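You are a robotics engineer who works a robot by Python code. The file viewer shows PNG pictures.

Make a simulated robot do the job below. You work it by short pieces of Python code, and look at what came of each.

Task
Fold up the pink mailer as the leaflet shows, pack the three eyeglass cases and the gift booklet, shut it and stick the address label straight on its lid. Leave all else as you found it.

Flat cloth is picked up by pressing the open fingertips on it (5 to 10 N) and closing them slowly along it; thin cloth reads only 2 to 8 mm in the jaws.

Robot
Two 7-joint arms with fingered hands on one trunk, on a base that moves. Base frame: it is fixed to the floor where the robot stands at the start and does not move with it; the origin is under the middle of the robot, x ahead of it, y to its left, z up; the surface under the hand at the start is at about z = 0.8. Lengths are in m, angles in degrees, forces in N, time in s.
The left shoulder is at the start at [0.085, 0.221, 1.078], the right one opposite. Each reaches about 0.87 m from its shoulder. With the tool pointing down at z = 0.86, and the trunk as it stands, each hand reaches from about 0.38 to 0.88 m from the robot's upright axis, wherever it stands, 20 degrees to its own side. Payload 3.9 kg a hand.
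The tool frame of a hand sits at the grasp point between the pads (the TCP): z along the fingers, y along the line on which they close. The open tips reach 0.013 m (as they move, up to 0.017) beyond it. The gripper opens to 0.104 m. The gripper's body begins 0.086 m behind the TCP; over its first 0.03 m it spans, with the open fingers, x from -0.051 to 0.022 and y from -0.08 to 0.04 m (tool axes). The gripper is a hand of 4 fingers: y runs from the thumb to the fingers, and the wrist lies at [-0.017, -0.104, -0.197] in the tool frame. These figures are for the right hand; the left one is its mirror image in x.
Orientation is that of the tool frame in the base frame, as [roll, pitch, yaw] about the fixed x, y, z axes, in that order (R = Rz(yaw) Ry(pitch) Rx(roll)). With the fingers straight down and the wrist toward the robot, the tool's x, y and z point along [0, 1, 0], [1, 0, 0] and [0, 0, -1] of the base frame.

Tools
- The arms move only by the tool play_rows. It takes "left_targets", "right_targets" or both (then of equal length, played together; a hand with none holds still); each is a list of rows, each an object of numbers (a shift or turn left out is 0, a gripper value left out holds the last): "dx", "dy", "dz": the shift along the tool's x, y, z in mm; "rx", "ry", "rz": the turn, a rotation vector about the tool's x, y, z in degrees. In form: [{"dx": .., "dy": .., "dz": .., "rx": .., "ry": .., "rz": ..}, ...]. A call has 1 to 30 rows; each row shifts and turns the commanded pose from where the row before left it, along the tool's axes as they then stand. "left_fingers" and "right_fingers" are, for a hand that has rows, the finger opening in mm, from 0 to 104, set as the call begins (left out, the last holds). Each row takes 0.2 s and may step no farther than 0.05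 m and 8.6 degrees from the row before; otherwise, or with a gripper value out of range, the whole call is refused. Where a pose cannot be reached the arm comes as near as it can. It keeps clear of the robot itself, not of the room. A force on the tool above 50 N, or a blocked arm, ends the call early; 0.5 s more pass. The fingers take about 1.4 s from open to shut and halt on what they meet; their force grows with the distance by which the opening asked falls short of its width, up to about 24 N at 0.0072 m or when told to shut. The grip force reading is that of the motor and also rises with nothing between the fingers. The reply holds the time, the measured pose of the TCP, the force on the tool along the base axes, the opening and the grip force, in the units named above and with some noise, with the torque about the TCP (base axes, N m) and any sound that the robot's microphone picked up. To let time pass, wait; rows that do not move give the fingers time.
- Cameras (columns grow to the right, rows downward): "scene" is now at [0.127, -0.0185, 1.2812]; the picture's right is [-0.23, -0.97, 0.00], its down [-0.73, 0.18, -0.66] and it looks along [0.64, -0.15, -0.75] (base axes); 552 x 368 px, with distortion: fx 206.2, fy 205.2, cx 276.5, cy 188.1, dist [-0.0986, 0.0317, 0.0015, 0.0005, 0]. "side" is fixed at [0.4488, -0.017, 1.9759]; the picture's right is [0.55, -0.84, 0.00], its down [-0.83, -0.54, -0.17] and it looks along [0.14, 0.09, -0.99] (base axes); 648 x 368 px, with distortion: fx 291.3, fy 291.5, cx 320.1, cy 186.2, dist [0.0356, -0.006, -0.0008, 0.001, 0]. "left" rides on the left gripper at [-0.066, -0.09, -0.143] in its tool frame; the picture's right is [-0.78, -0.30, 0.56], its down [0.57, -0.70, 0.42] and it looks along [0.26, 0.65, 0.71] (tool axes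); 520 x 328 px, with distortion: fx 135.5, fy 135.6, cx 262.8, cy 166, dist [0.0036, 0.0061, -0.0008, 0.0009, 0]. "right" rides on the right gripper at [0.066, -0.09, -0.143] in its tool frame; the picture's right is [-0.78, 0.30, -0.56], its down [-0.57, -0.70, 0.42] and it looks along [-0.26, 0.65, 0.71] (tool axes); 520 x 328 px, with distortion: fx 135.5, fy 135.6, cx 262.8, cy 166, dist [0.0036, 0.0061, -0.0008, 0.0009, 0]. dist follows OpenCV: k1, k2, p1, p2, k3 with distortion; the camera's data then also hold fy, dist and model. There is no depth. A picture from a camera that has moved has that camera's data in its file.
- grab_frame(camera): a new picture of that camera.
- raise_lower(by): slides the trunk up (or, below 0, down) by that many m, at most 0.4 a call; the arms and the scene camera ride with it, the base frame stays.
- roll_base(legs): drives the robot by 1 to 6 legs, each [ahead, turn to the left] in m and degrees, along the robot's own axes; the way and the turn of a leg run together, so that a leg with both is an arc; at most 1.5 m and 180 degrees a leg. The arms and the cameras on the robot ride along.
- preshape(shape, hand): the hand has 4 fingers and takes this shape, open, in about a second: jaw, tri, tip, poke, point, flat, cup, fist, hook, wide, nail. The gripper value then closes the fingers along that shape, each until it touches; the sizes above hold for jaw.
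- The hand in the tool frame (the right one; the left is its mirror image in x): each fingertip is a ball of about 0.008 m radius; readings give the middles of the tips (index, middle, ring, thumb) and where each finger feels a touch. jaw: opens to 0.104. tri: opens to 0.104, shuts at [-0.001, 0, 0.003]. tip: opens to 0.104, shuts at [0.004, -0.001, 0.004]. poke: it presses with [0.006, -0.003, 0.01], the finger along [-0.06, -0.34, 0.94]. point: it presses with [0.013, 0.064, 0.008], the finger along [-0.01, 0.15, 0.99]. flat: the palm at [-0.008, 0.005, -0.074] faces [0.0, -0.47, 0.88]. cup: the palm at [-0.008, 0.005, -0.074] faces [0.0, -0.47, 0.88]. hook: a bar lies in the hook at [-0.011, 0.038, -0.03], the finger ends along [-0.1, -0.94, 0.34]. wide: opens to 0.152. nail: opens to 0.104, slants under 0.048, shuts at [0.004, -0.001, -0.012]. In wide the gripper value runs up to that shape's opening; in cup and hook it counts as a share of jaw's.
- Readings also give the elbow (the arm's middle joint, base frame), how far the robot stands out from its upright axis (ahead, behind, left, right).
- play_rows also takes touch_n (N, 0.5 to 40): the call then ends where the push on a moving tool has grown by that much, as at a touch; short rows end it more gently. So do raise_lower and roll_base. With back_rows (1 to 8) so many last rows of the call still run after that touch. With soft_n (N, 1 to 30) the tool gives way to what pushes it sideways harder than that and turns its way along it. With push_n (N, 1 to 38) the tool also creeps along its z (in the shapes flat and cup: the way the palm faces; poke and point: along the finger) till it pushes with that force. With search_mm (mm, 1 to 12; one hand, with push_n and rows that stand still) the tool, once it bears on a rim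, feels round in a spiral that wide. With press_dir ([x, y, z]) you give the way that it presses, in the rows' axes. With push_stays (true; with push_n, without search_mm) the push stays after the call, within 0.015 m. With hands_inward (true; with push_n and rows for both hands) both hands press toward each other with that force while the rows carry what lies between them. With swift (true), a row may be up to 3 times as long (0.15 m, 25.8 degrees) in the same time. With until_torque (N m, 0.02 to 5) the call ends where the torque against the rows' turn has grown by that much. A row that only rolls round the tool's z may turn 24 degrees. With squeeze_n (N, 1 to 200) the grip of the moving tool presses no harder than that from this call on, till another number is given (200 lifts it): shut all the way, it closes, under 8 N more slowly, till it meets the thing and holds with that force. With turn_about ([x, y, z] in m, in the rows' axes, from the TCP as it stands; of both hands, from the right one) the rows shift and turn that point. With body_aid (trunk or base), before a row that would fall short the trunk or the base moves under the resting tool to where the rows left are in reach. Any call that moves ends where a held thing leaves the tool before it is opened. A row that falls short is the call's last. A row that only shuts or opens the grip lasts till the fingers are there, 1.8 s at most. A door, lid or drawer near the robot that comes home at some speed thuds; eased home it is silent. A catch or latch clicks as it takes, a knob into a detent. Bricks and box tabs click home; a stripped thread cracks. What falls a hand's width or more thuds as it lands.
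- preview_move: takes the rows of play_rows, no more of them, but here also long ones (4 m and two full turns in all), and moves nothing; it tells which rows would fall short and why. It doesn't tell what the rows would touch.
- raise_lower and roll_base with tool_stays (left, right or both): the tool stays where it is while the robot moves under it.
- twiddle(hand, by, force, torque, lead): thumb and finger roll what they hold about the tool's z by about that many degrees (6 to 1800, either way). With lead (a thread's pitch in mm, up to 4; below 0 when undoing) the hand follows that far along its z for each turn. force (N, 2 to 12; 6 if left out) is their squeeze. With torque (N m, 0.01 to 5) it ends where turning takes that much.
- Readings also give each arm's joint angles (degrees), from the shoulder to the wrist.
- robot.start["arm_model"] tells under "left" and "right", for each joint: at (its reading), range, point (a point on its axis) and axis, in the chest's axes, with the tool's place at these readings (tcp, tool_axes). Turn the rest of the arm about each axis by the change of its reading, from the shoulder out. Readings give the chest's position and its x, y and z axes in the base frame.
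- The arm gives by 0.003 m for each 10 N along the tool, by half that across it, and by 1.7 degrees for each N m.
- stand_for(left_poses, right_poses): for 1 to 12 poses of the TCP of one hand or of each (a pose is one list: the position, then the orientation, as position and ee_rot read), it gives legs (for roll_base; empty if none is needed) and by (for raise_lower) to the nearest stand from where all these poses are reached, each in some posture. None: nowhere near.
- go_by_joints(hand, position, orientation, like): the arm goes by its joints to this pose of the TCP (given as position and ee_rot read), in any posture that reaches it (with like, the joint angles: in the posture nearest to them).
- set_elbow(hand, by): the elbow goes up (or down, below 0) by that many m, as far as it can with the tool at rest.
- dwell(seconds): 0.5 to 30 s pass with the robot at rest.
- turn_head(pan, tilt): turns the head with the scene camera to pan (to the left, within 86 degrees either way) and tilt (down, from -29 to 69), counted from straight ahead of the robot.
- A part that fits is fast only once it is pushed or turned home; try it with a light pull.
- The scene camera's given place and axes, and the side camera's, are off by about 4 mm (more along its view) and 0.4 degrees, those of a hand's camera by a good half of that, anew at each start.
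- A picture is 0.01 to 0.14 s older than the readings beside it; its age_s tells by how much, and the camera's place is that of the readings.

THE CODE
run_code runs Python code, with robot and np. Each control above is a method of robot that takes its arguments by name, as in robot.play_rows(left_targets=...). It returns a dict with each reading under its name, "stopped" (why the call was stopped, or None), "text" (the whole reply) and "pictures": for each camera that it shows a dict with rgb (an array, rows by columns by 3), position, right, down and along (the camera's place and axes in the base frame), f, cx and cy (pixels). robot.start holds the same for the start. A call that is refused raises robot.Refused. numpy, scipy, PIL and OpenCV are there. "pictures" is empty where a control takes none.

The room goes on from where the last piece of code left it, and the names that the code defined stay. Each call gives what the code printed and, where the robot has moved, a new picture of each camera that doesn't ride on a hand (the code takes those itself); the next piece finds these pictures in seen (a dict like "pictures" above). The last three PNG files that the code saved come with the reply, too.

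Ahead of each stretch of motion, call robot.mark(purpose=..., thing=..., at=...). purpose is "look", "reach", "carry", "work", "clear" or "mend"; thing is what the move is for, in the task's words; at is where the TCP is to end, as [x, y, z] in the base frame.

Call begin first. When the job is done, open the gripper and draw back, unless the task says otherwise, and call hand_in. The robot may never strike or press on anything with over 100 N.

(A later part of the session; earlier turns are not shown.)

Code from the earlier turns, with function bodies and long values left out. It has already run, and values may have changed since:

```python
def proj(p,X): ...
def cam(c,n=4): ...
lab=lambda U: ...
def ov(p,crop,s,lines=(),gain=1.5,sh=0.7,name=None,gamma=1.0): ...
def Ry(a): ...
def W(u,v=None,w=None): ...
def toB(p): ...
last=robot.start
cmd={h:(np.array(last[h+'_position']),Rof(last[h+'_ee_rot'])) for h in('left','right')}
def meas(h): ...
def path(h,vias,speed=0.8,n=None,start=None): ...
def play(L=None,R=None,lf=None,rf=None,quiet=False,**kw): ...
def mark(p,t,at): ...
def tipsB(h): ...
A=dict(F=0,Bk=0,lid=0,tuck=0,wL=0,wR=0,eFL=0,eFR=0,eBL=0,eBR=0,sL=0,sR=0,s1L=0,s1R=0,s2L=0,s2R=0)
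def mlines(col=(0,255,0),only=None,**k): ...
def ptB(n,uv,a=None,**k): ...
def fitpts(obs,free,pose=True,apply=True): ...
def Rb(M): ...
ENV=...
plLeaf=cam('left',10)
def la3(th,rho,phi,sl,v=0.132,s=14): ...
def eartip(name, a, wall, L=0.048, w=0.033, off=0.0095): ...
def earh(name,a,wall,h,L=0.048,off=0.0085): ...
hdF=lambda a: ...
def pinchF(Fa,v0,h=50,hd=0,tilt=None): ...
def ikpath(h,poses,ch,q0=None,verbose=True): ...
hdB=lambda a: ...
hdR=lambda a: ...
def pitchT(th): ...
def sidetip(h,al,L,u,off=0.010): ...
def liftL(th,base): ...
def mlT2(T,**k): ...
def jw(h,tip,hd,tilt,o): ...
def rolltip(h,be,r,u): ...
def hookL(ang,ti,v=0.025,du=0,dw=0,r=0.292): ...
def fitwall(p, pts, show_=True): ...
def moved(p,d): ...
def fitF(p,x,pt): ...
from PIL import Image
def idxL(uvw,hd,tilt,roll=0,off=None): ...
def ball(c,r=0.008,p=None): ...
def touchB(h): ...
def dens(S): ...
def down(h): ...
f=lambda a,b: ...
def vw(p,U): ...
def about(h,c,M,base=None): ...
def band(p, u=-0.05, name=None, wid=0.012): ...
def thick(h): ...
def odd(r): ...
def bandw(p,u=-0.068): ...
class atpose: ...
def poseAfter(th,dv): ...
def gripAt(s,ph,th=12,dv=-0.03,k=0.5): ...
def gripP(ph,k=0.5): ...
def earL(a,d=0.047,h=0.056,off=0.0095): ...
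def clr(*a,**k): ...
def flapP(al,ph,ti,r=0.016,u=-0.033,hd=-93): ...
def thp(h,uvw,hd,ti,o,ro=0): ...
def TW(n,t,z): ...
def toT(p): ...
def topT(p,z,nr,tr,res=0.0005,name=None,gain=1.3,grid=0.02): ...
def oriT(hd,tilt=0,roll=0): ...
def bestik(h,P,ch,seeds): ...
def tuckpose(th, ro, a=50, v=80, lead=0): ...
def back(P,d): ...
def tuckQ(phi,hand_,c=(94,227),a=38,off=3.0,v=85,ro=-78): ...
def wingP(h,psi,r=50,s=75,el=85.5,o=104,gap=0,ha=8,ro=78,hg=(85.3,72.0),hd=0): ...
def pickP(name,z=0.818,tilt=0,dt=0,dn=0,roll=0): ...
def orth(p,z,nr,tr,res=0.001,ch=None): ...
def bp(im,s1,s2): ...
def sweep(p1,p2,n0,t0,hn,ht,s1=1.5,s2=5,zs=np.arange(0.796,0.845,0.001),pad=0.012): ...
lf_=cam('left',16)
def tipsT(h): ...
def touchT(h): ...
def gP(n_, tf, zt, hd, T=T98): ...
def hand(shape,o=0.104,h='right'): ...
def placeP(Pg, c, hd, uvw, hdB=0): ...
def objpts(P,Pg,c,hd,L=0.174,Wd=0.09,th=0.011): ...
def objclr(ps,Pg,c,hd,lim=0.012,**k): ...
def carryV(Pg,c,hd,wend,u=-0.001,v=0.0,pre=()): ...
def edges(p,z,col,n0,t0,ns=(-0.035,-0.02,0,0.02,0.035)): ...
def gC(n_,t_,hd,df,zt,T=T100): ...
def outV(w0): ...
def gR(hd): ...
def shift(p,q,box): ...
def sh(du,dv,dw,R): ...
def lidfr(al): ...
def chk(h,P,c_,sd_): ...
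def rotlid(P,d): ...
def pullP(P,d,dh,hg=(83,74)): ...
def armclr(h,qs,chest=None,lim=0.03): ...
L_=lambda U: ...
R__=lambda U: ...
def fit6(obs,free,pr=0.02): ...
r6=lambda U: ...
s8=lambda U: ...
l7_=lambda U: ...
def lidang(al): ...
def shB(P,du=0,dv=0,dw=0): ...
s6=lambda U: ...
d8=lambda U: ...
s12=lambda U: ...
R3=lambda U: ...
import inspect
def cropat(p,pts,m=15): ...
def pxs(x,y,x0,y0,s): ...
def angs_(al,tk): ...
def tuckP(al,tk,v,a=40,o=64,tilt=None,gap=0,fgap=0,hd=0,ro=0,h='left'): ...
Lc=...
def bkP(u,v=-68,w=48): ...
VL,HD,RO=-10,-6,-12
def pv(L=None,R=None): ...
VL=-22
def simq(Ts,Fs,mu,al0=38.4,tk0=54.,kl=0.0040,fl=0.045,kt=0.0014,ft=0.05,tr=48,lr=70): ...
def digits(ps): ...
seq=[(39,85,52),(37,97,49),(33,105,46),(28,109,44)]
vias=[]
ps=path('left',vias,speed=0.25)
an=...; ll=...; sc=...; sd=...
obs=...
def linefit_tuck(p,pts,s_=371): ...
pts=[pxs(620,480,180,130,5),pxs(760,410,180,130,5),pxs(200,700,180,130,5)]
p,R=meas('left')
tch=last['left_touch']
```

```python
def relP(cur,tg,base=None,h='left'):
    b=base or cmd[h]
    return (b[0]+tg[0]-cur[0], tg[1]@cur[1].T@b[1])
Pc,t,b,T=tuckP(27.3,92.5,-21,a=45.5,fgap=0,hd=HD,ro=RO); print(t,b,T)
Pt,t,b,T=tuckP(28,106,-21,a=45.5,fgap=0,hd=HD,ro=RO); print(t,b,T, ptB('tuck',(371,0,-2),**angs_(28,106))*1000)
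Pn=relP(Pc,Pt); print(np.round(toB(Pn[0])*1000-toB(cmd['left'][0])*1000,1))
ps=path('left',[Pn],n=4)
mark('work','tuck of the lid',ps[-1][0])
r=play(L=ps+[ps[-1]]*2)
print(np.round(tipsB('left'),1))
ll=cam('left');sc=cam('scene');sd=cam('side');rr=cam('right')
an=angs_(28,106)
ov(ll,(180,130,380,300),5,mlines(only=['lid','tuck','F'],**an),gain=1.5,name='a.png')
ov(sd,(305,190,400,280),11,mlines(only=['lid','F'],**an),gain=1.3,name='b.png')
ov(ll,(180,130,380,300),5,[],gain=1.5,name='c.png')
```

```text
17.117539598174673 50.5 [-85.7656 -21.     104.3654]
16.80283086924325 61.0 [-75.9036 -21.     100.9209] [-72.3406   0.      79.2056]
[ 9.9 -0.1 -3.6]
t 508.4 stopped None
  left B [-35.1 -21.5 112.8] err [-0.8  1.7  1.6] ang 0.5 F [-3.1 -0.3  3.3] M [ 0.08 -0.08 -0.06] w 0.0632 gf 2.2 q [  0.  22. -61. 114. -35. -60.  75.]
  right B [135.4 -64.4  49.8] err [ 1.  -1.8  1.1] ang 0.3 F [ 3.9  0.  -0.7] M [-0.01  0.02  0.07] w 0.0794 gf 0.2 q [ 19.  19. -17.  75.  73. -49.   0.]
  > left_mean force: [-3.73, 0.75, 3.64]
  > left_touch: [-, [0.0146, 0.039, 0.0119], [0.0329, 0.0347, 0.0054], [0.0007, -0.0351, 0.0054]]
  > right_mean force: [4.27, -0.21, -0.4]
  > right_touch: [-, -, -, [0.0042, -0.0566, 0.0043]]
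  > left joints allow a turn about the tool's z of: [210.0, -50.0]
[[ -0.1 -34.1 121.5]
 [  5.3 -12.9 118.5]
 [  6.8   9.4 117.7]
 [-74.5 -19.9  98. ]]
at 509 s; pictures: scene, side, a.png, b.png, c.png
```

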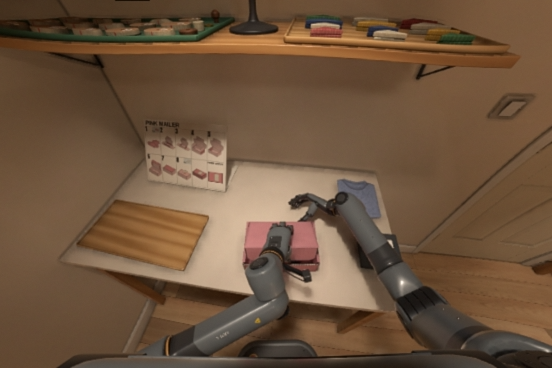

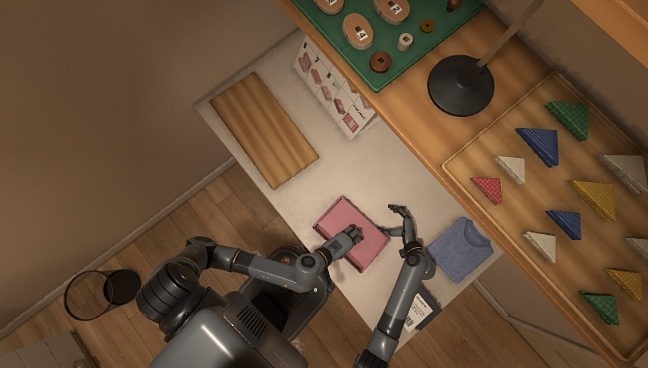

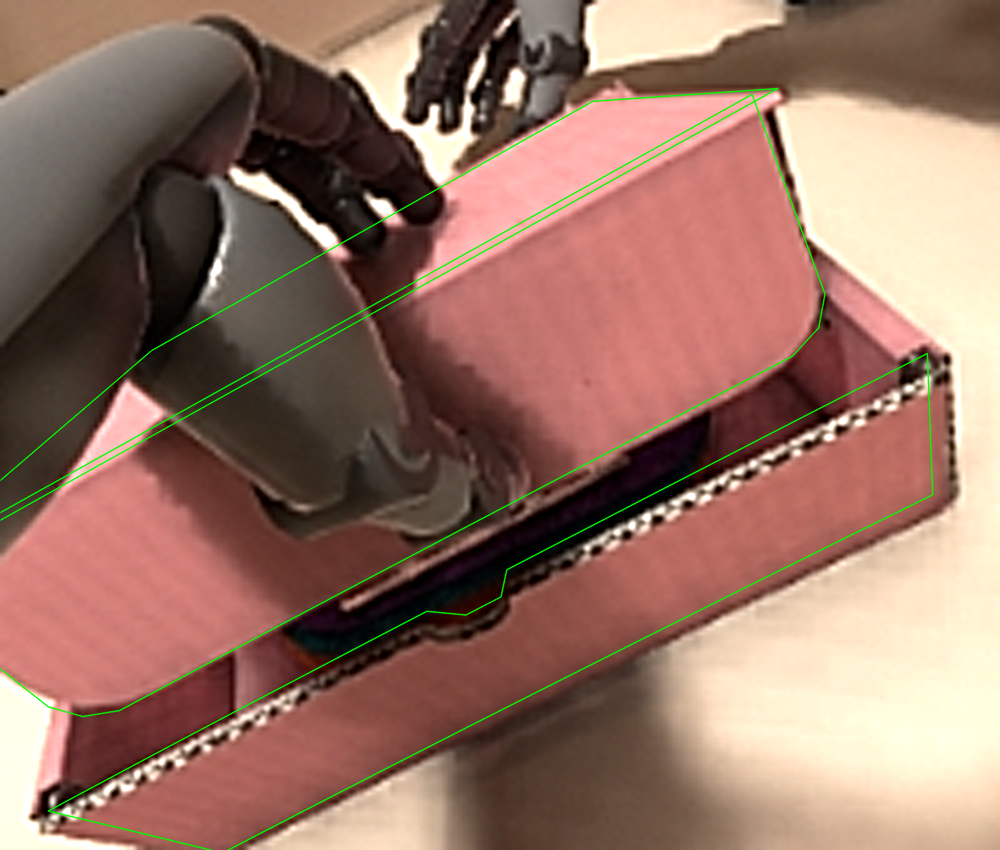

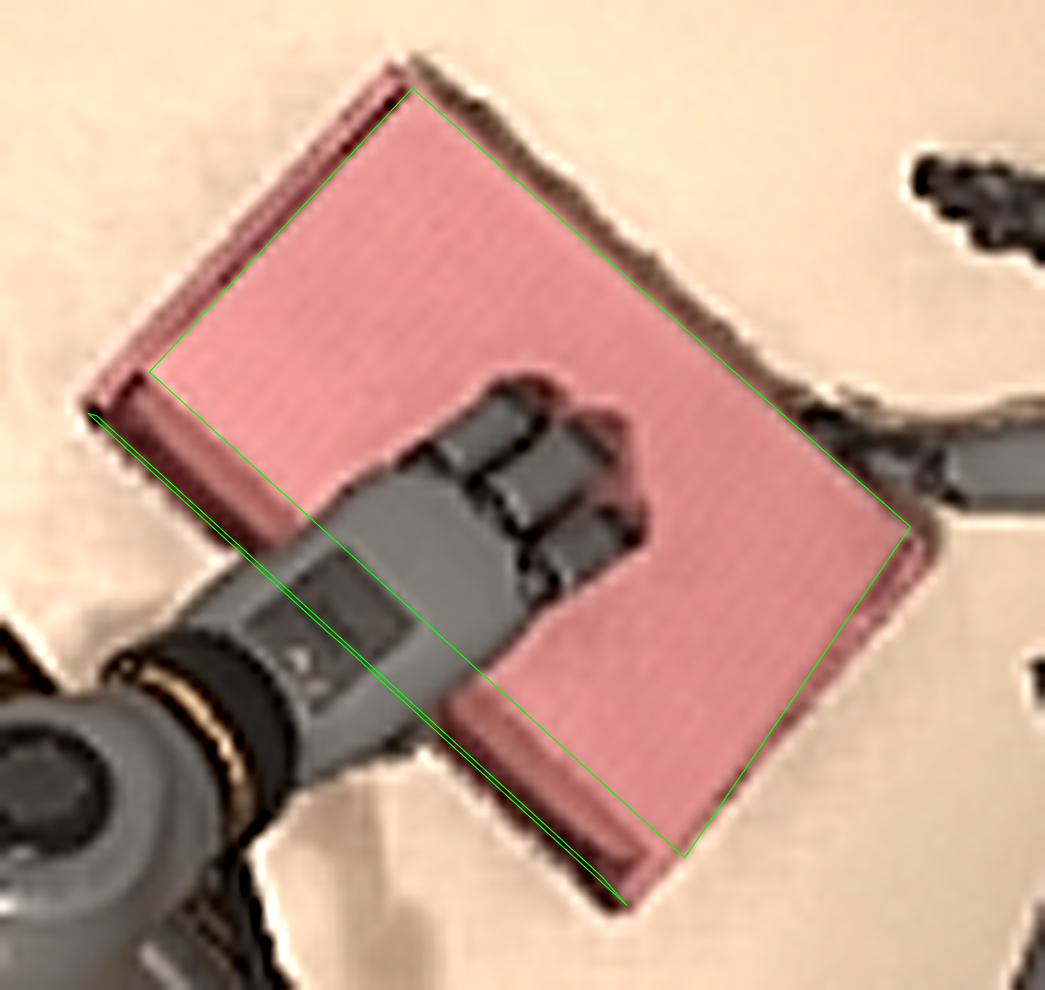

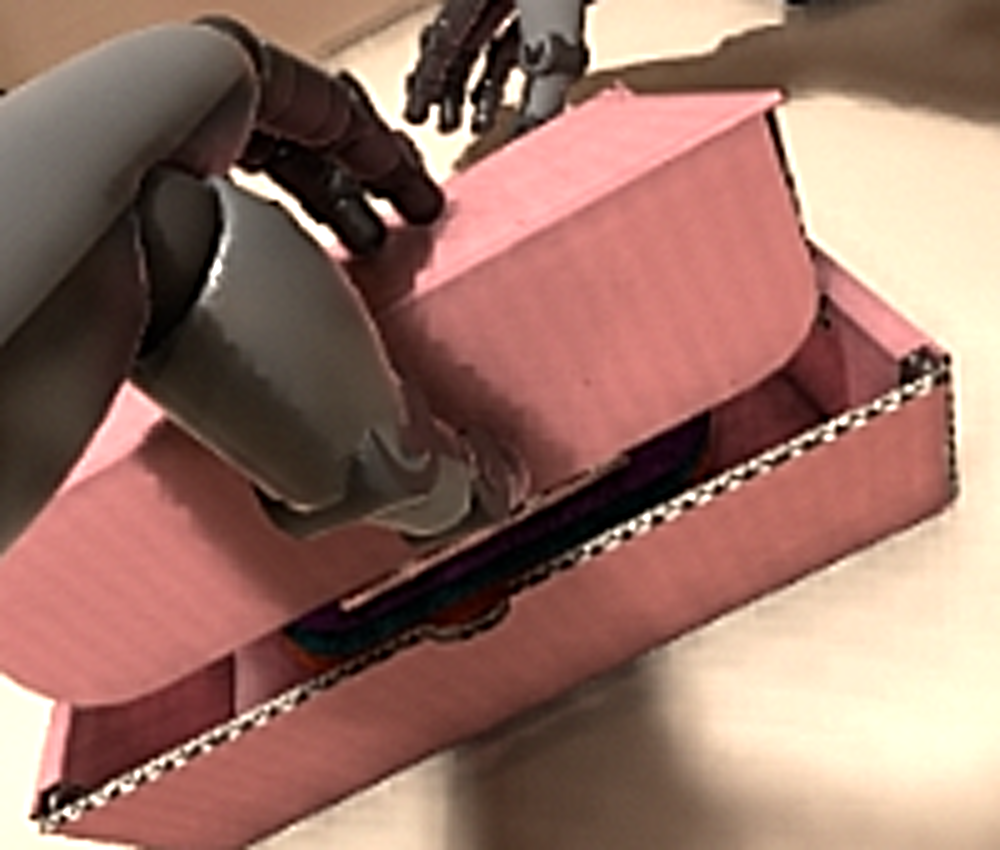

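```python
HG=np.array([77.,72.5])
Pb=cmd['left']; FT=np.array([0.0107,0.040,0.004])
def lidP(dal,dtilt,base=Pb):
    # finger tip turns about the lid hinge by dal (closing), hand tilt changes by dtilt
    f=toB(base[0]+base[1]@FT); c=np.array([HG[0]/1000,f[1],HG[1]/1000])
    f2=c+Ry(-dal)@(f-c); R=Rb(Ry(-dtilt))@base[1]
    return (W(f2)-R@FT,R)
seq=[(2.2,2.2,106),(4.5,4,105),(6.2,0,102),(8.5,-6,98),(13,-10,95),(18,-12,93)]
vias=[lidP(a,b) for a,b,_ in seq]
for P,s in zip(vias,seq): print(26-s[0],'thumb',np.round(toB(P[0]+P[1]@np.array([0.0005,-0.0413,0.0034]))*1000,1),'mid',np.round(toB(P[0]+P[1]@FT)*1000,1))
clr('left',vias,'jaw',0.064,lim=0.008,angs=[angs_(26-s[0],s[2]) for s in seq],other=('right','jaw',0.077,cmd['right']))
ps=path('left',vias,n=11)
if pv(L=ps):
    mark('work','lid of the mailer',ps[-1][0])
    r=play(L=ps+[ps[-1]]*2,touch_n=12)
    print(np.round(tipsB('left'),1))
    ll=cam('left');sc=cam('scene');sd=cam('side');rr=cam('right')
    an=angs_(8,93)
    ov(ll,(160,130,400,328),4.5,mlines(only=['lid','F'],**an),gain=1.5,name='a.png')
    ov(sd,(305,190,400,280),11,mlines(only=['lid','F'],**an),gain=1.3,name='b.png')
    ov(rr,(0,150,330,328),3.3,mlines(only=['lid','sR'],**an),gain=1.5,name='c.png')
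```

```text
23.8 thumb [-73.7 -21.8  90.5] mid [  4.6 -15.3 113.7]
21.5 thumb [-74.6 -21.8  85.1] mid [  3.  -15.3 110.8]
19.8 thumb [-77.3 -21.8  88.4] mid [  1.9 -15.3 108.6]
17.5 thumb [-80.3 -21.8  93.7] mid [  0.5 -15.3 105.5]
13 thumb [-83.3 -21.8  93.3] mid [ -1.9 -15.3  99.4]
8 thumb [-85.5 -21.8  89.1] mid [ -3.9 -15.3  92.5]
    left ('index', 'lid') [(0, 4), (1, 4), (2, 4), (3, 5), (4, 5), (5, 5)]
    left ('middle', 'lid') [(0, 1), (1, 1), (2, 1), (3, 1), (4, 1), (5, 1)]
    left ('ring', 'lid') [(0, 0), (1, 0), (2, 0), (3, 0), (4, 0), (5, 0)]
    left ('thumb', 'tuck') [(0, -4), (1, -5), (2, -4), (3, -2), (4, 0), (5, 1)]
    left ('thumb', 'lid') [(4, 5), (5, 1)]
  pv: every row is in reach
t 511.6 stopped None
  left B [-41.7 -22.4 100.7] err [2.9 0.8 5. ] ang 1.2 F [-0.1  0.2  4.5] M [ 0.13 -0.24  0.  ] w 0.064 gf 1.1 q [  2.  20. -59. 115. -20. -68.  69.]
  right B [135.1 -64.1  49.8] err [ 0.7 -1.6  1.1] ang 0.2 F [ 2.6 -0.7  1.1] M [0.01 0.02 0.02] w 0.0785 gf 0.1 q [ 19.  19. -17.  75.  73. -49.   0.]
  > left_mean force: [0.36, 0.46, 4.52]
  > left_touch: [-, [0.0164, 0.0411, 0.0118], [0.0387, 0.043, 0.0081], [0.0015, -0.0339, 0.004]]
  > right_mean force: [2.17, -0.6, 0.6]
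  > right_touch: [-, -, -, [0.0032, -0.0571, 0.0038]]
  > left joints allow a turn about the tool's z of: [90.0, -50.0]
[[ -5.6 -34.9 102.2]
 [  1.6 -13.6  99.2]
 [  1.8   7.7  97.4]
 [-81.9 -20.3  94.2]]
at 512 s; pictures: scene, side, a.png, b.png, c.png
```

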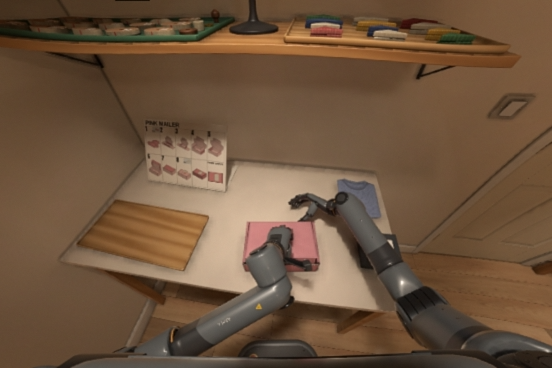

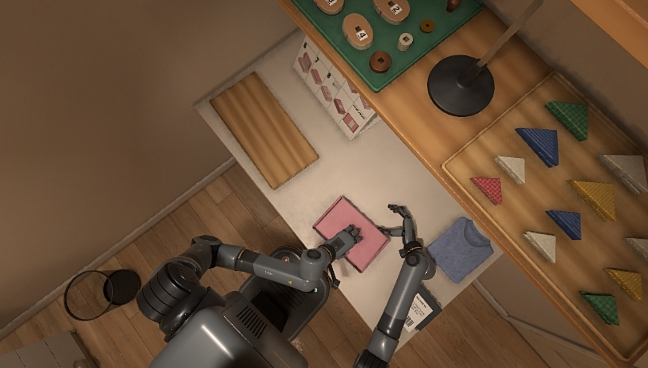

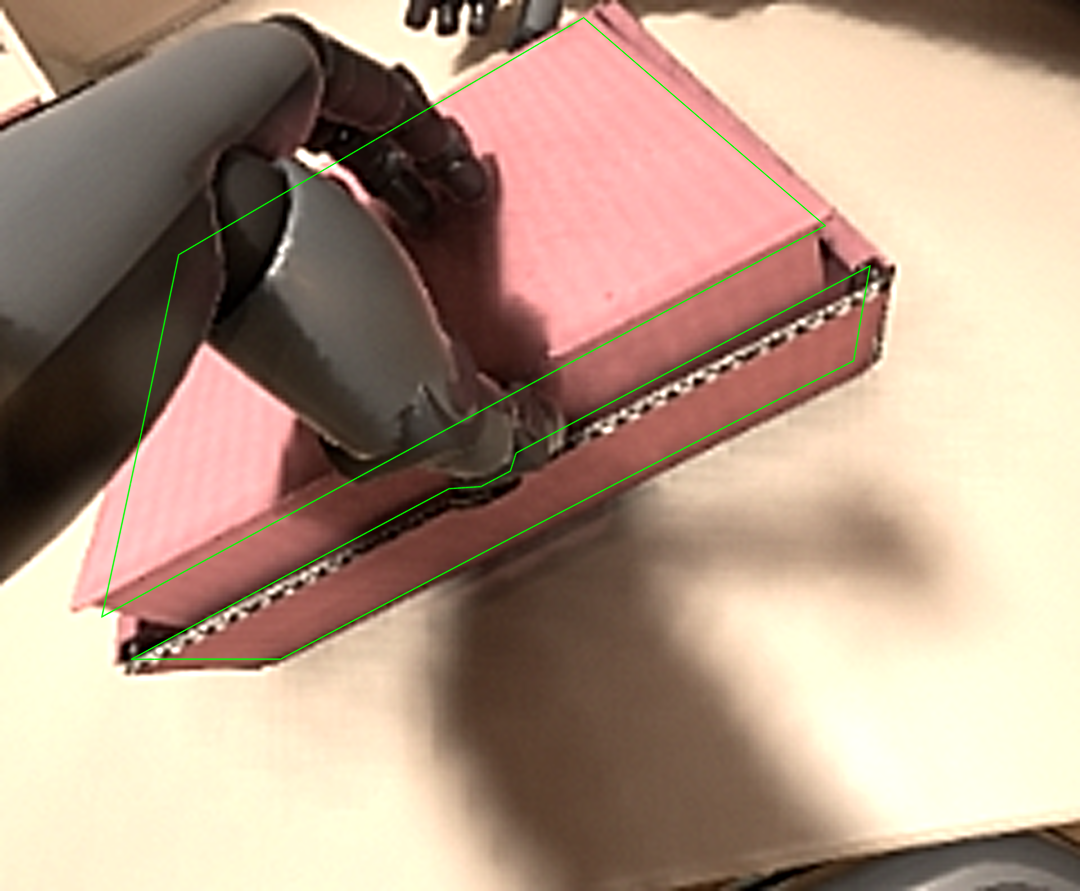

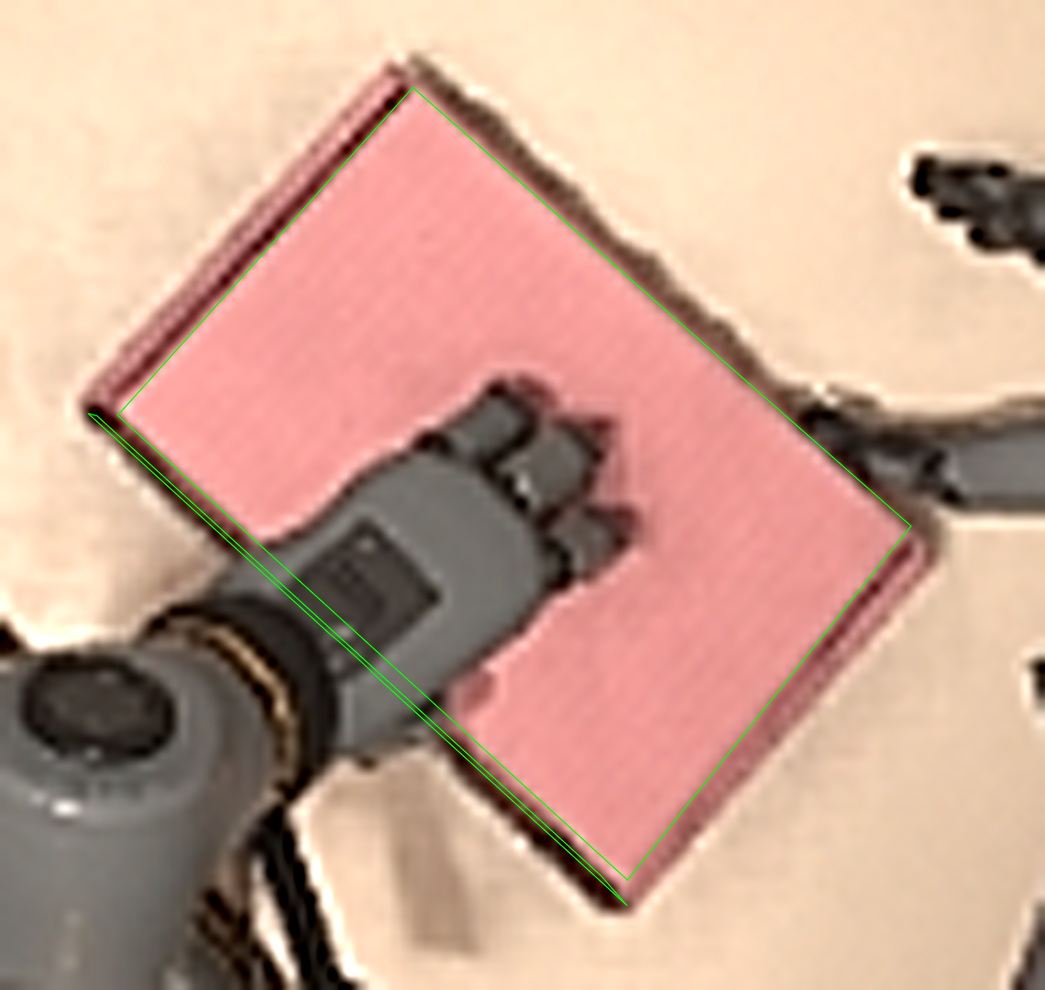

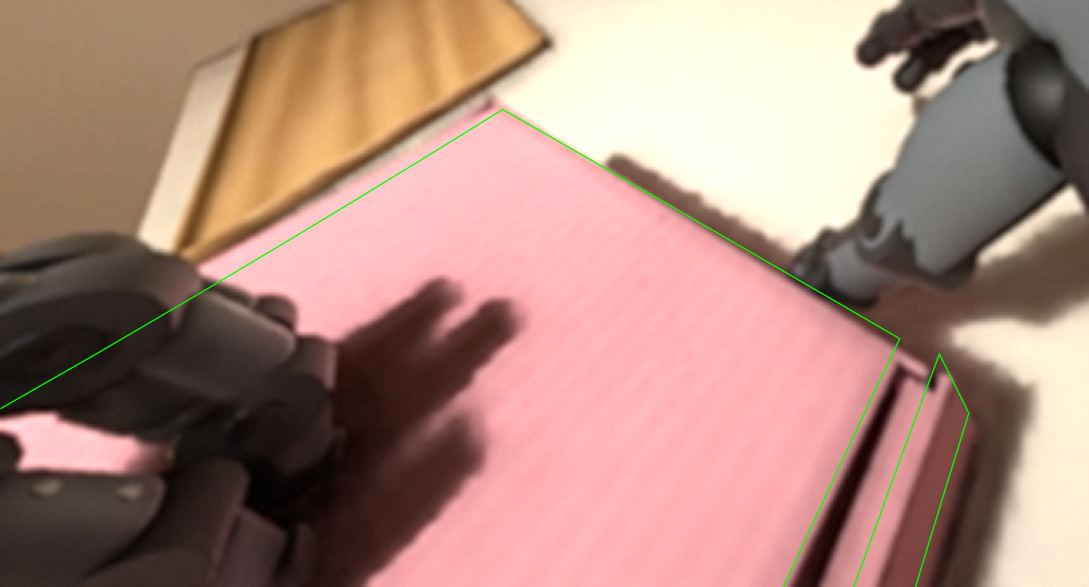

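```python
P0=cmd['left']
def lidP2(dal,dtilt,du,base=P0):
    P=lidP(dal,dtilt,base); return shB(P,du,0,0)
vias=[lidP2(3,-1,-3),lidP2(7,-2,-6),lidP2(15,-2,-6)]
ps=path('left',vias,n=9)
for P in ps: print(np.round(toB(P[0])*1000,1),end=' ')
print()
mark('work','lid of the mailer',ps[-1][0])
r=play(L=ps+[ps[-1]]*2,lf=76,touch_n=9)
print(np.round(tipsB('left'),1))
ll=cam('left');sc=cam('scene');sd=cam('side');rr=cam('right')
an=angs_(0,90)
ov(ll,(160,130,400,328),4.5,mlines(only=['lid','F'],**an),gain=1.5,name='a.png')
ov(sc,(235,210,330,280),11,[],gain=1.3,name='b.png')
ov(rr,(0,150,330,328),3.3,mlines(only=['lid','sR'],**an),gain=1.5,name='c.png')
```

```text
[-45.5 -23.2  95. ] [-47.2 -23.2  93.5] [-49.5 -23.2  91.2] [-51.8 -23.2  88.5] [-52.5 -23.2  85.6] [-52.7 -23.2  82.5] [-52.9 -23.2  79.1] [-52.9 -23.2  76.6] [-52.9 -23.2  75.5] 
t 513.9 stopped stopped in row 9 (left hand): the force on the tool changed by as much as was asked; the commanded pose now lies on the row's line, as far along as the tool got
  left B [-51.3 -21.9  83.5] err [1.6 1.3 8. ] ang 1.3 F [1.5 0.8 2.3] M [ 0.12 -0.15 -0.04] w 0.0756 gf 0.0 q [  1.  20. -59. 114. -20. -68.  69.]
  right B [133.8 -63.1  49.9] err [-0.6 -0.6  1.2] ang 0.3 F [-1.  -0.1 -0.3] M [ 0.01 -0.02  0.03] w 0.0809 gf 0.1 q [ 19.  19. -17.  75.  73. -49.   0.]
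  > left_touch: [-, -, [0.0376, 0.0457, 0.0091], -]
  > left joints allow a turn about the tool's z of: [80.0, -50.0]
  > stopped in row 9 (left hand): the force on the tool changed by as much as was asked; the commanded pose now lies on the row's line, as far along as the tool got
[[ -6.6 -35.3  84.3]
 [ -4.7 -14.   79.6]
 [ -4.9   8.7  79.5]
 [-96.8 -20.8  77.6]]
at 514 s; pictures: scene, side, a.png, b.png, c.png
```

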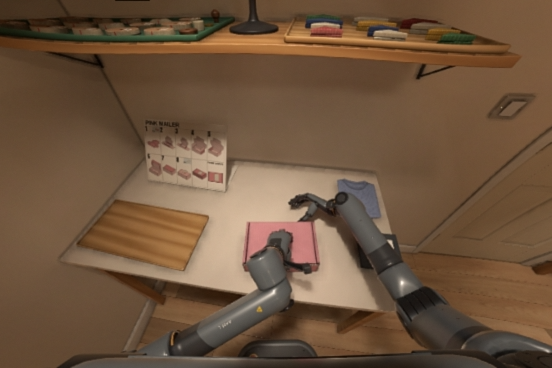

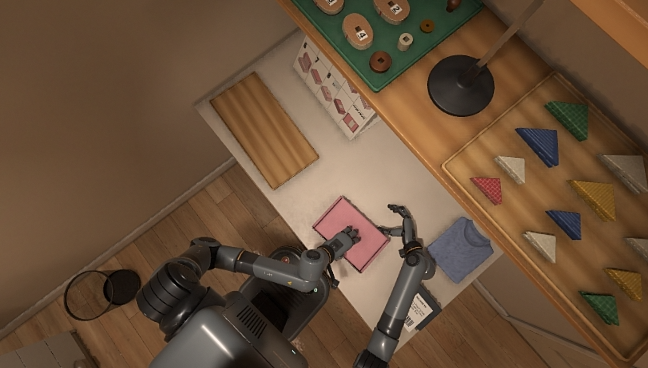

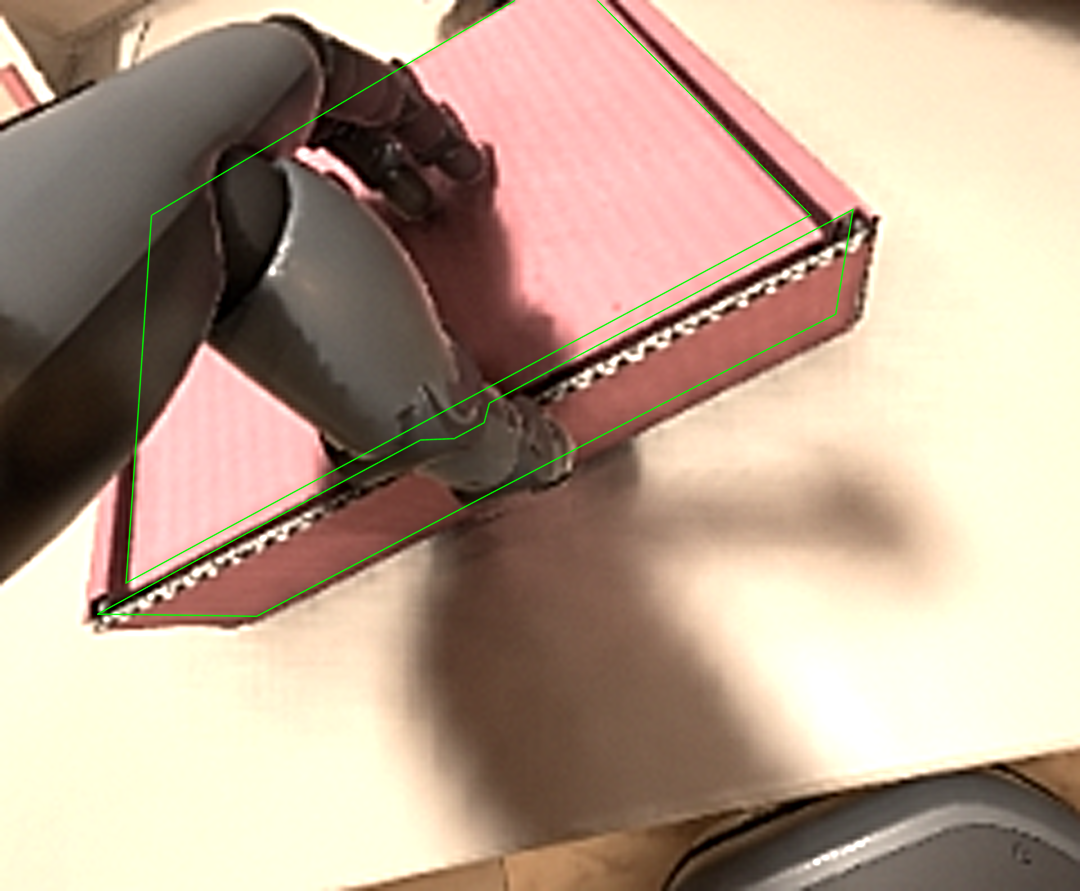

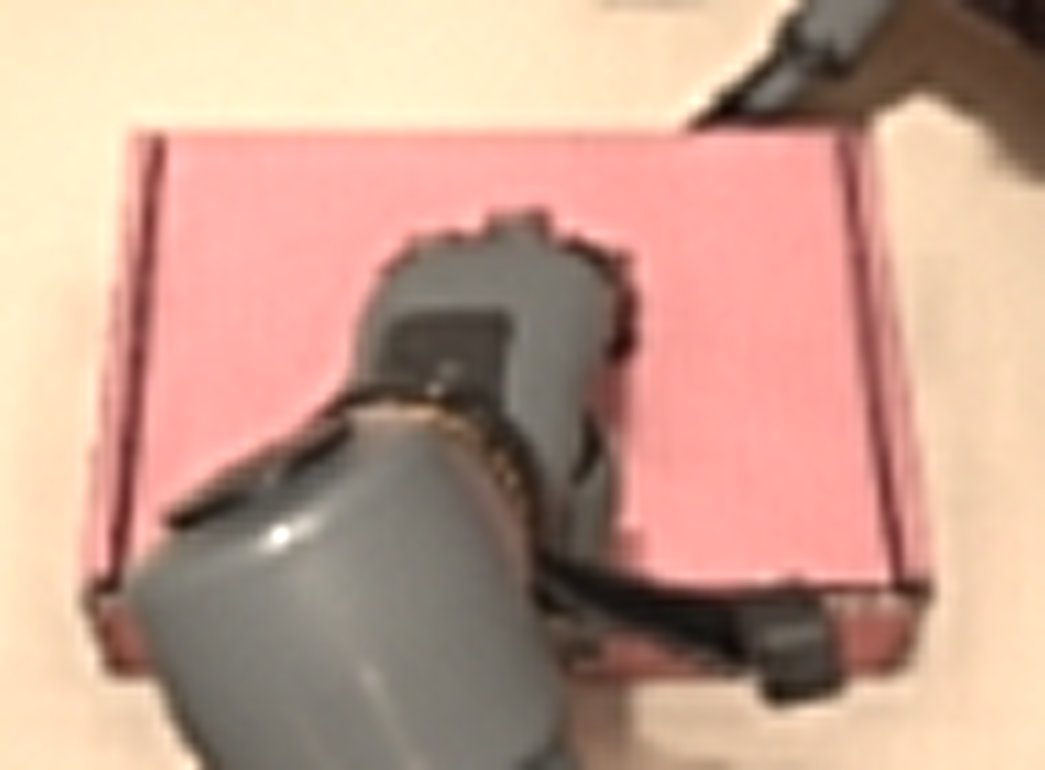

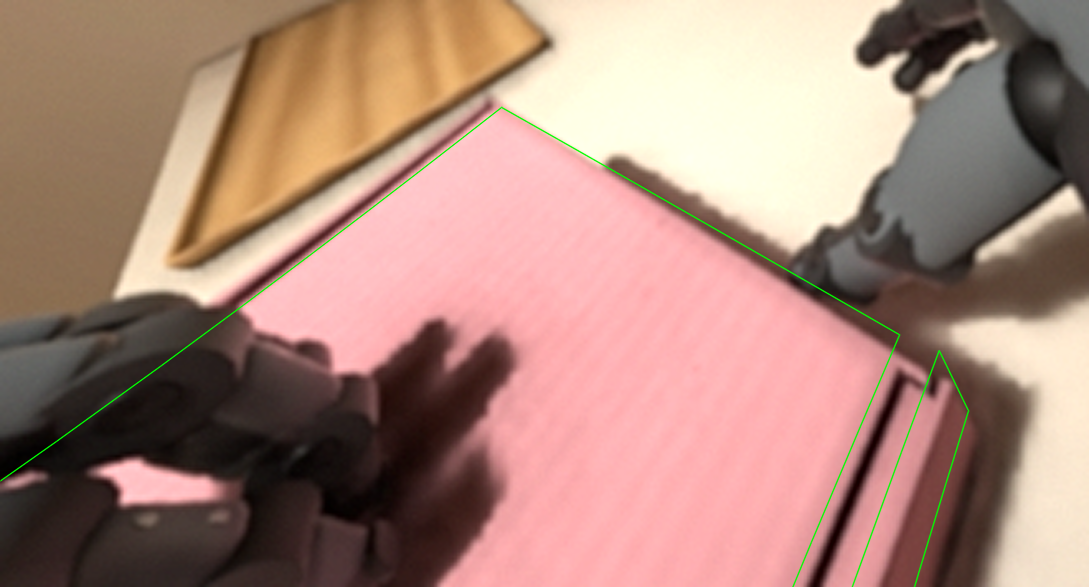

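```python
P0=cmd['left']
ps=path('left',[shB(P0,0,0,12),shB(P0,4,12,42)],n=6)
mark('clear','lid of the mailer',ps[-1][0])
r=play(L=ps)
print(np.round(tipsB('left'),1))
ll=cam('left');sc=cam('scene');sd=cam('side');rr=cam('right')
an=angs_(0,90)
ov(ll,(160,130,400,328),4.5,mlines(only=['lid','F'],**an),gain=1.5,name='a.png')
ov(sc,(235,210,330,280),11,[],gain=1.3,name='b.png')
ov(rr,(0,150,330,328),3.3,mlines(only=['lid','sR'],**an),gain=1.5,name='c.png')
```

```text
t 515.5 stopped None
  left B [-46.8  -9.2 126.9] err [0.5 0.7 1.4] ang 1.2 F [-0.7  0.2  0.3] M [0.03 0.   0.02] w 0.0756 gf 0.1 q [  2.  20. -56. 121. -15. -75.  64.]
  right B [133.8 -63.4  49.8] err [-0.5 -0.9  1.1] ang 0.2 F [0.2 0.2 0.2] M [ 0.01  0.04 -0.02] w 0.0809 gf 0.2 q [ 19.  19. -17.  75.  73. -49.   0.]
  > left joints allow a turn about the tool's z of: [350.0, -50.0]
[[ -2.1 -22.6 127. ]
 [ -0.2  -1.3 122.1]
 [  0.6  21.7 121.6]
 [-92.5  -8.1 121.9]]
at 516 s; pictures: scene, side, a.png, b.png, c.png
```

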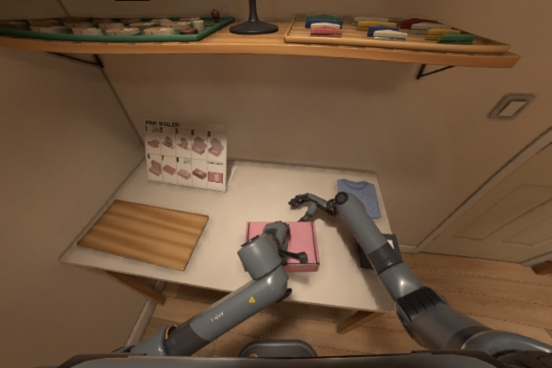

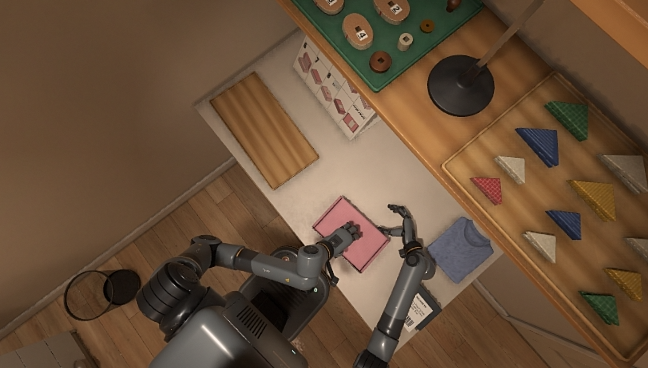

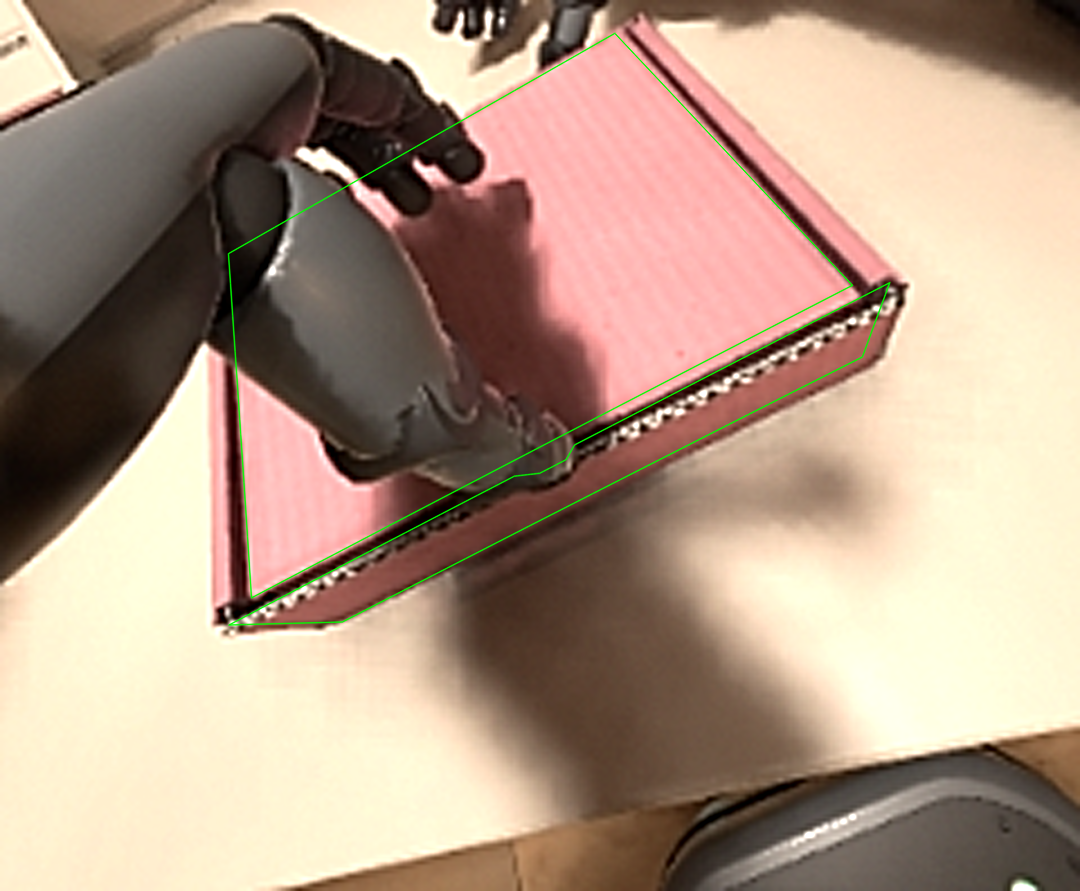

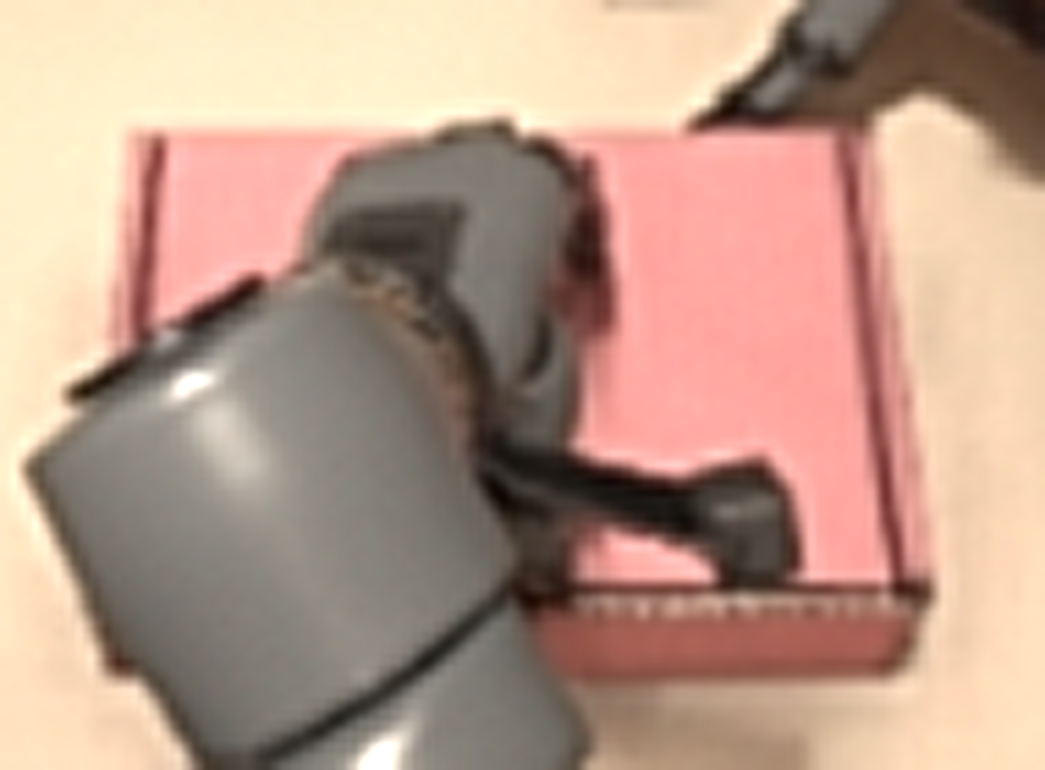

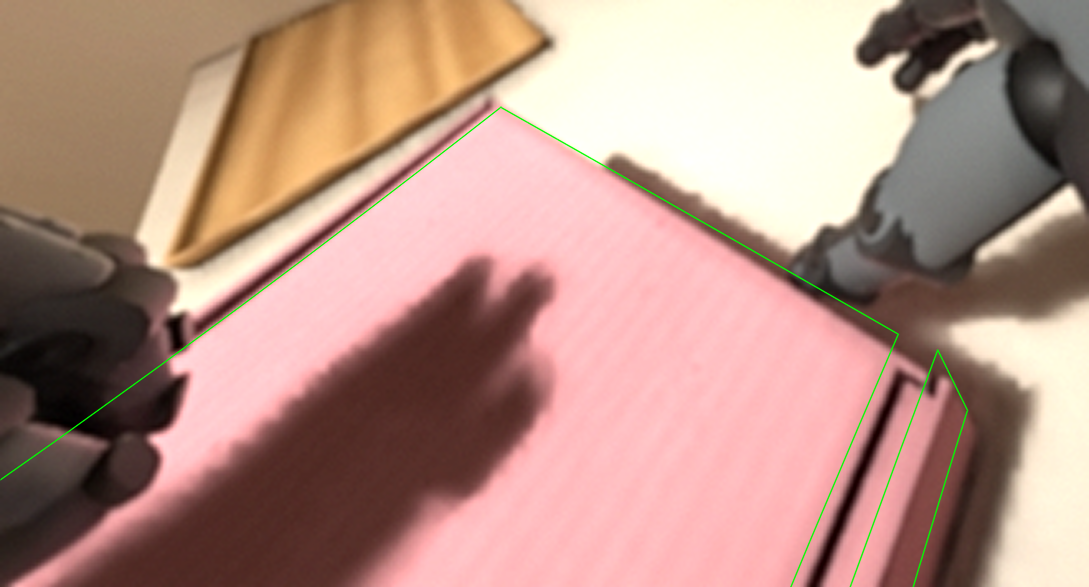

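```python
pics={}
for k,v in list(globals().items()):
    if isinstance(v,dict):
        if 'rgb' in v and 'position' in v: pics[k]=v
        else:
            for kk,vv in v.items():
                if isinstance(vv,dict) and 'rgb' in vv and 'position' in vv: pics[f'{k}[{kk}]']=vv
    elif isinstance(v,(list,tuple)):
        for i,vv in enumerate(v[:50]):
            if isinstance(vv,dict) and 'rgb' in vv and 'position' in vv: pics[f'{k}[{i}]']=vv
print(len(pics)); print(ENV['leaf']); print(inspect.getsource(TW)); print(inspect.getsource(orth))
lf_=TW(0.82,0.38,0.87) if True else None
lab=np.mean(list(Lc.values()),0)
def score(X):
    out=[]
    for k,p in pics.items():
        try:
            uv=proj(p,np.array([X,X+[0,0,0.01],X+[0.01,0,0],X+[0,0.01,0]]))
        except Exception as e: continue
        H_,W_=p['rgb'].shape[:2]
        if 5<uv[0,0]<W_-5 and 5<uv[0,1]<H_-5: out.append((round(float(max(np.linalg.norm(uv[1:]-uv[0],axis=1))),1),k,np.round(uv[0]).astype(int).tolist(),np.round(p['position'],2).tolist()))
    return sorted(out,reverse=True)
for o in score(np.array(lf_))[:14]: print(o)
print()
for o in score(lab)[:20]: print(o)
```

```text
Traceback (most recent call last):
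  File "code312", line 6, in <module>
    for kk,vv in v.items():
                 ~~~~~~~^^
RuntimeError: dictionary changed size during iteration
at 516 s; pictures: none, as the robot has not moved
```

```python
def collect():
    pc={}
    for k,v in list(globals().items()):
        if k in('pics','v','vv'): continue
        if isinstance(v,dict):
            if 'rgb' in v and 'position' in v: pc[k]=v
            else:
                for kk,vv in list(v.items()):
                    if isinstance(vv,dict) and 'rgb' in vv and 'position' in vv: pc[f'{k}[{kk}]']=vv
        elif isinstance(v,(list,tuple)):
            for i,vv in enumerate(v[:50]):
                if isinstance(vv,dict) and 'rgb' in vv and 'position' in vv: pc[f'{k}[{i}]']=vv
    return pc
pics=collect()
print(len(pics)); print(ENV['leaf'])
lf_=TW(0.82,0.38,0.87)
lab=np.mean(list(Lc.values()),0)
def score(X):
    out=[]
    for k,p in pics.items():
        try:
            uv=proj(p,np.array([X,X+[0,0,0.01],X+[0.01,0,0],X+[0,0.01,0]]))
        except Exception as e: continue
        H_,W_=p['rgb'].shape[:2]
        if 5<uv[0,0]<W_-5 and 5<uv[0,1]<H_-5: out.append((round(float(max(np.linalg.norm(uv[1:]-uv[0],axis=1))),1),k,np.round(uv[0]).astype(int).tolist(),np.round(p['position'],2).tolist()))
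    return sorted(out,reverse=True)
for o in score(np.array(lf_))[:14]: print(o)
print()
for o in score(lab)[:20]: print(o)
```

```text
88
(0.785, 0.9, 0.34, 0.72, 0.8, 1.05)
(10.4, 'S1[left]', [76, 170], [0.59, 0.13, 1.16])
(9.7, 'plLeaf', [316, 82], [0.81, 0.23, 1.01])
(6.6, 'S3[left]', [144, 151], [0.59, 0.17, 1.08])
(5.2, 'P1[right]', [126, 30], [0.38, -0.26, 1.23])
(4.0, 'S10[right]', [171, 106], [0.54, -0.26, 1.01])
(3.9, 'pr2', [390, 156], [0.38, -0.26, 0.97])
(3.8, 'pr', [151, 118], [0.56, -0.33, 1.03])
(3.8, 'S11[right]', [151, 118], [0.56, -0.33, 1.03])
(3.7, 'Rt', [172, 71], [0.46, -0.19, 1.24])
(3.7, 'Q0[right]', [172, 71], [0.46, -0.19, 1.24])
(3.4, 'rr', [202, 113], [0.56, -0.26, 0.99])
(3.2, 'pl', [168, 163], [0.33, -0.08, 0.99])
(3.2, 'S9[left]', [167, 164], [0.33, -0.08, 0.99])
(3.2, 'S8[left]', [168, 164], [0.33, -0.08, 0.99])

(8.2, 'll_A', [432, 60], [0.31, -0.08, 1.14])
(7.6, 'S2[left]', [435, 252], [0.56, 0.09, 0.92])
(7.2, 'S3[right]', [405, 259], [0.34, -0.04, 0.99])
(7.2, 'S2[right]', [405, 259], [0.34, -0.04, 0.99])
(7.2, 'S1[right]', [405, 259], [0.34, -0.04, 0.99])
(7.2, 'S0[right]', [404, 259], [0.34, -0.04, 0.99])
(7.1, 'Rt', [254, 321], [0.46, -0.19, 1.24])
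(7.1, 'Q0[right]', [254, 321], [0.46, -0.19, 1.24])
(4.7, 'P1[right]', [244, 250], [0.38, -0.26, 1.23])
(4.3, 'S3[left]', [385, 244], [0.59, 0.17, 1.08])
(4.1, 'lb4', [220, 92], [0.45, 0.0, 0.98])
(3.9, 'S0[left]', [214, 71], [0.56, 0.11, 0.98])
(3.8, 'lb3', [216, 103], [0.42, 0.03, 0.97])
(3.8, 'lb2', [216, 103], [0.42, 0.02, 0.99])
(3.8, 'S1[left]', [333, 273], [0.59, 0.13, 1.16])
(3.4, 'S9[scene]', [397, 240], [0.19, -0.04, 1.42])
(3.4, 'S8[scene]', [397, 240], [0.19, -0.04, 1.42])
(3.4, 'S7[scene]', [397, 240], [0.19, -0.04, 1.42])
(3.4, 'S6[scene]', [397, 240], [0.2, -0.04, 1.42])
(3.4, 'S11[scene]', [397, 240], [0.19, -0.04, 1.42])
at 516 s; pictures: none, as the robot has not moved
```

```python
im1=ov(plLeaf,(130,20,400,230),4,[],gain=1.3,name='a.png')
def labview(p,s=7,m=30,gain=1.5):
    c=cropat(p,list(Lc.values()),m); return ov(p,c,s,[(np.array([Lc[k] for k in('BL','BR','FR','FL','BL')]),(0,255,0))],gain=gain)
def tile(ims,name,W_=1400):
    rows=[];cur=[];w=0
    for im in ims:
        if w+im.shape[1]>W_ and cur: rows.append(cur);cur=[];w=0
        cur.append(im);w+=im.shape[1]
    rows.append(cur)
    H_=sum(max(i.shape[0] for i in r_) for r_ in rows);Wm=max(sum(i.shape[1] for i in r_) for r_ in rows)
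    o=np.zeros((H_,Wm,3),np.uint8);y=0
    for r_ in rows:
        x=0
        for i in r_: o[y:y+i.shape[0],x:x+i.shape[1]]=i;x+=i.shape[1]
        y+=max(i.shape[0] for i in r_)
    Image.fromarray(o).save(name)
tile([labview(pics[k],5) for k in ('ll_A','S2[left]','S3[right]','Q0[right]')],'b.png')
tile([labview(pics[k],6,22) for k in ('P1[right]','lb4','S0[left]','S3[left]')],'c.png')
```

```text
at 516 s; pictures: a.png, b.png, c.png
```

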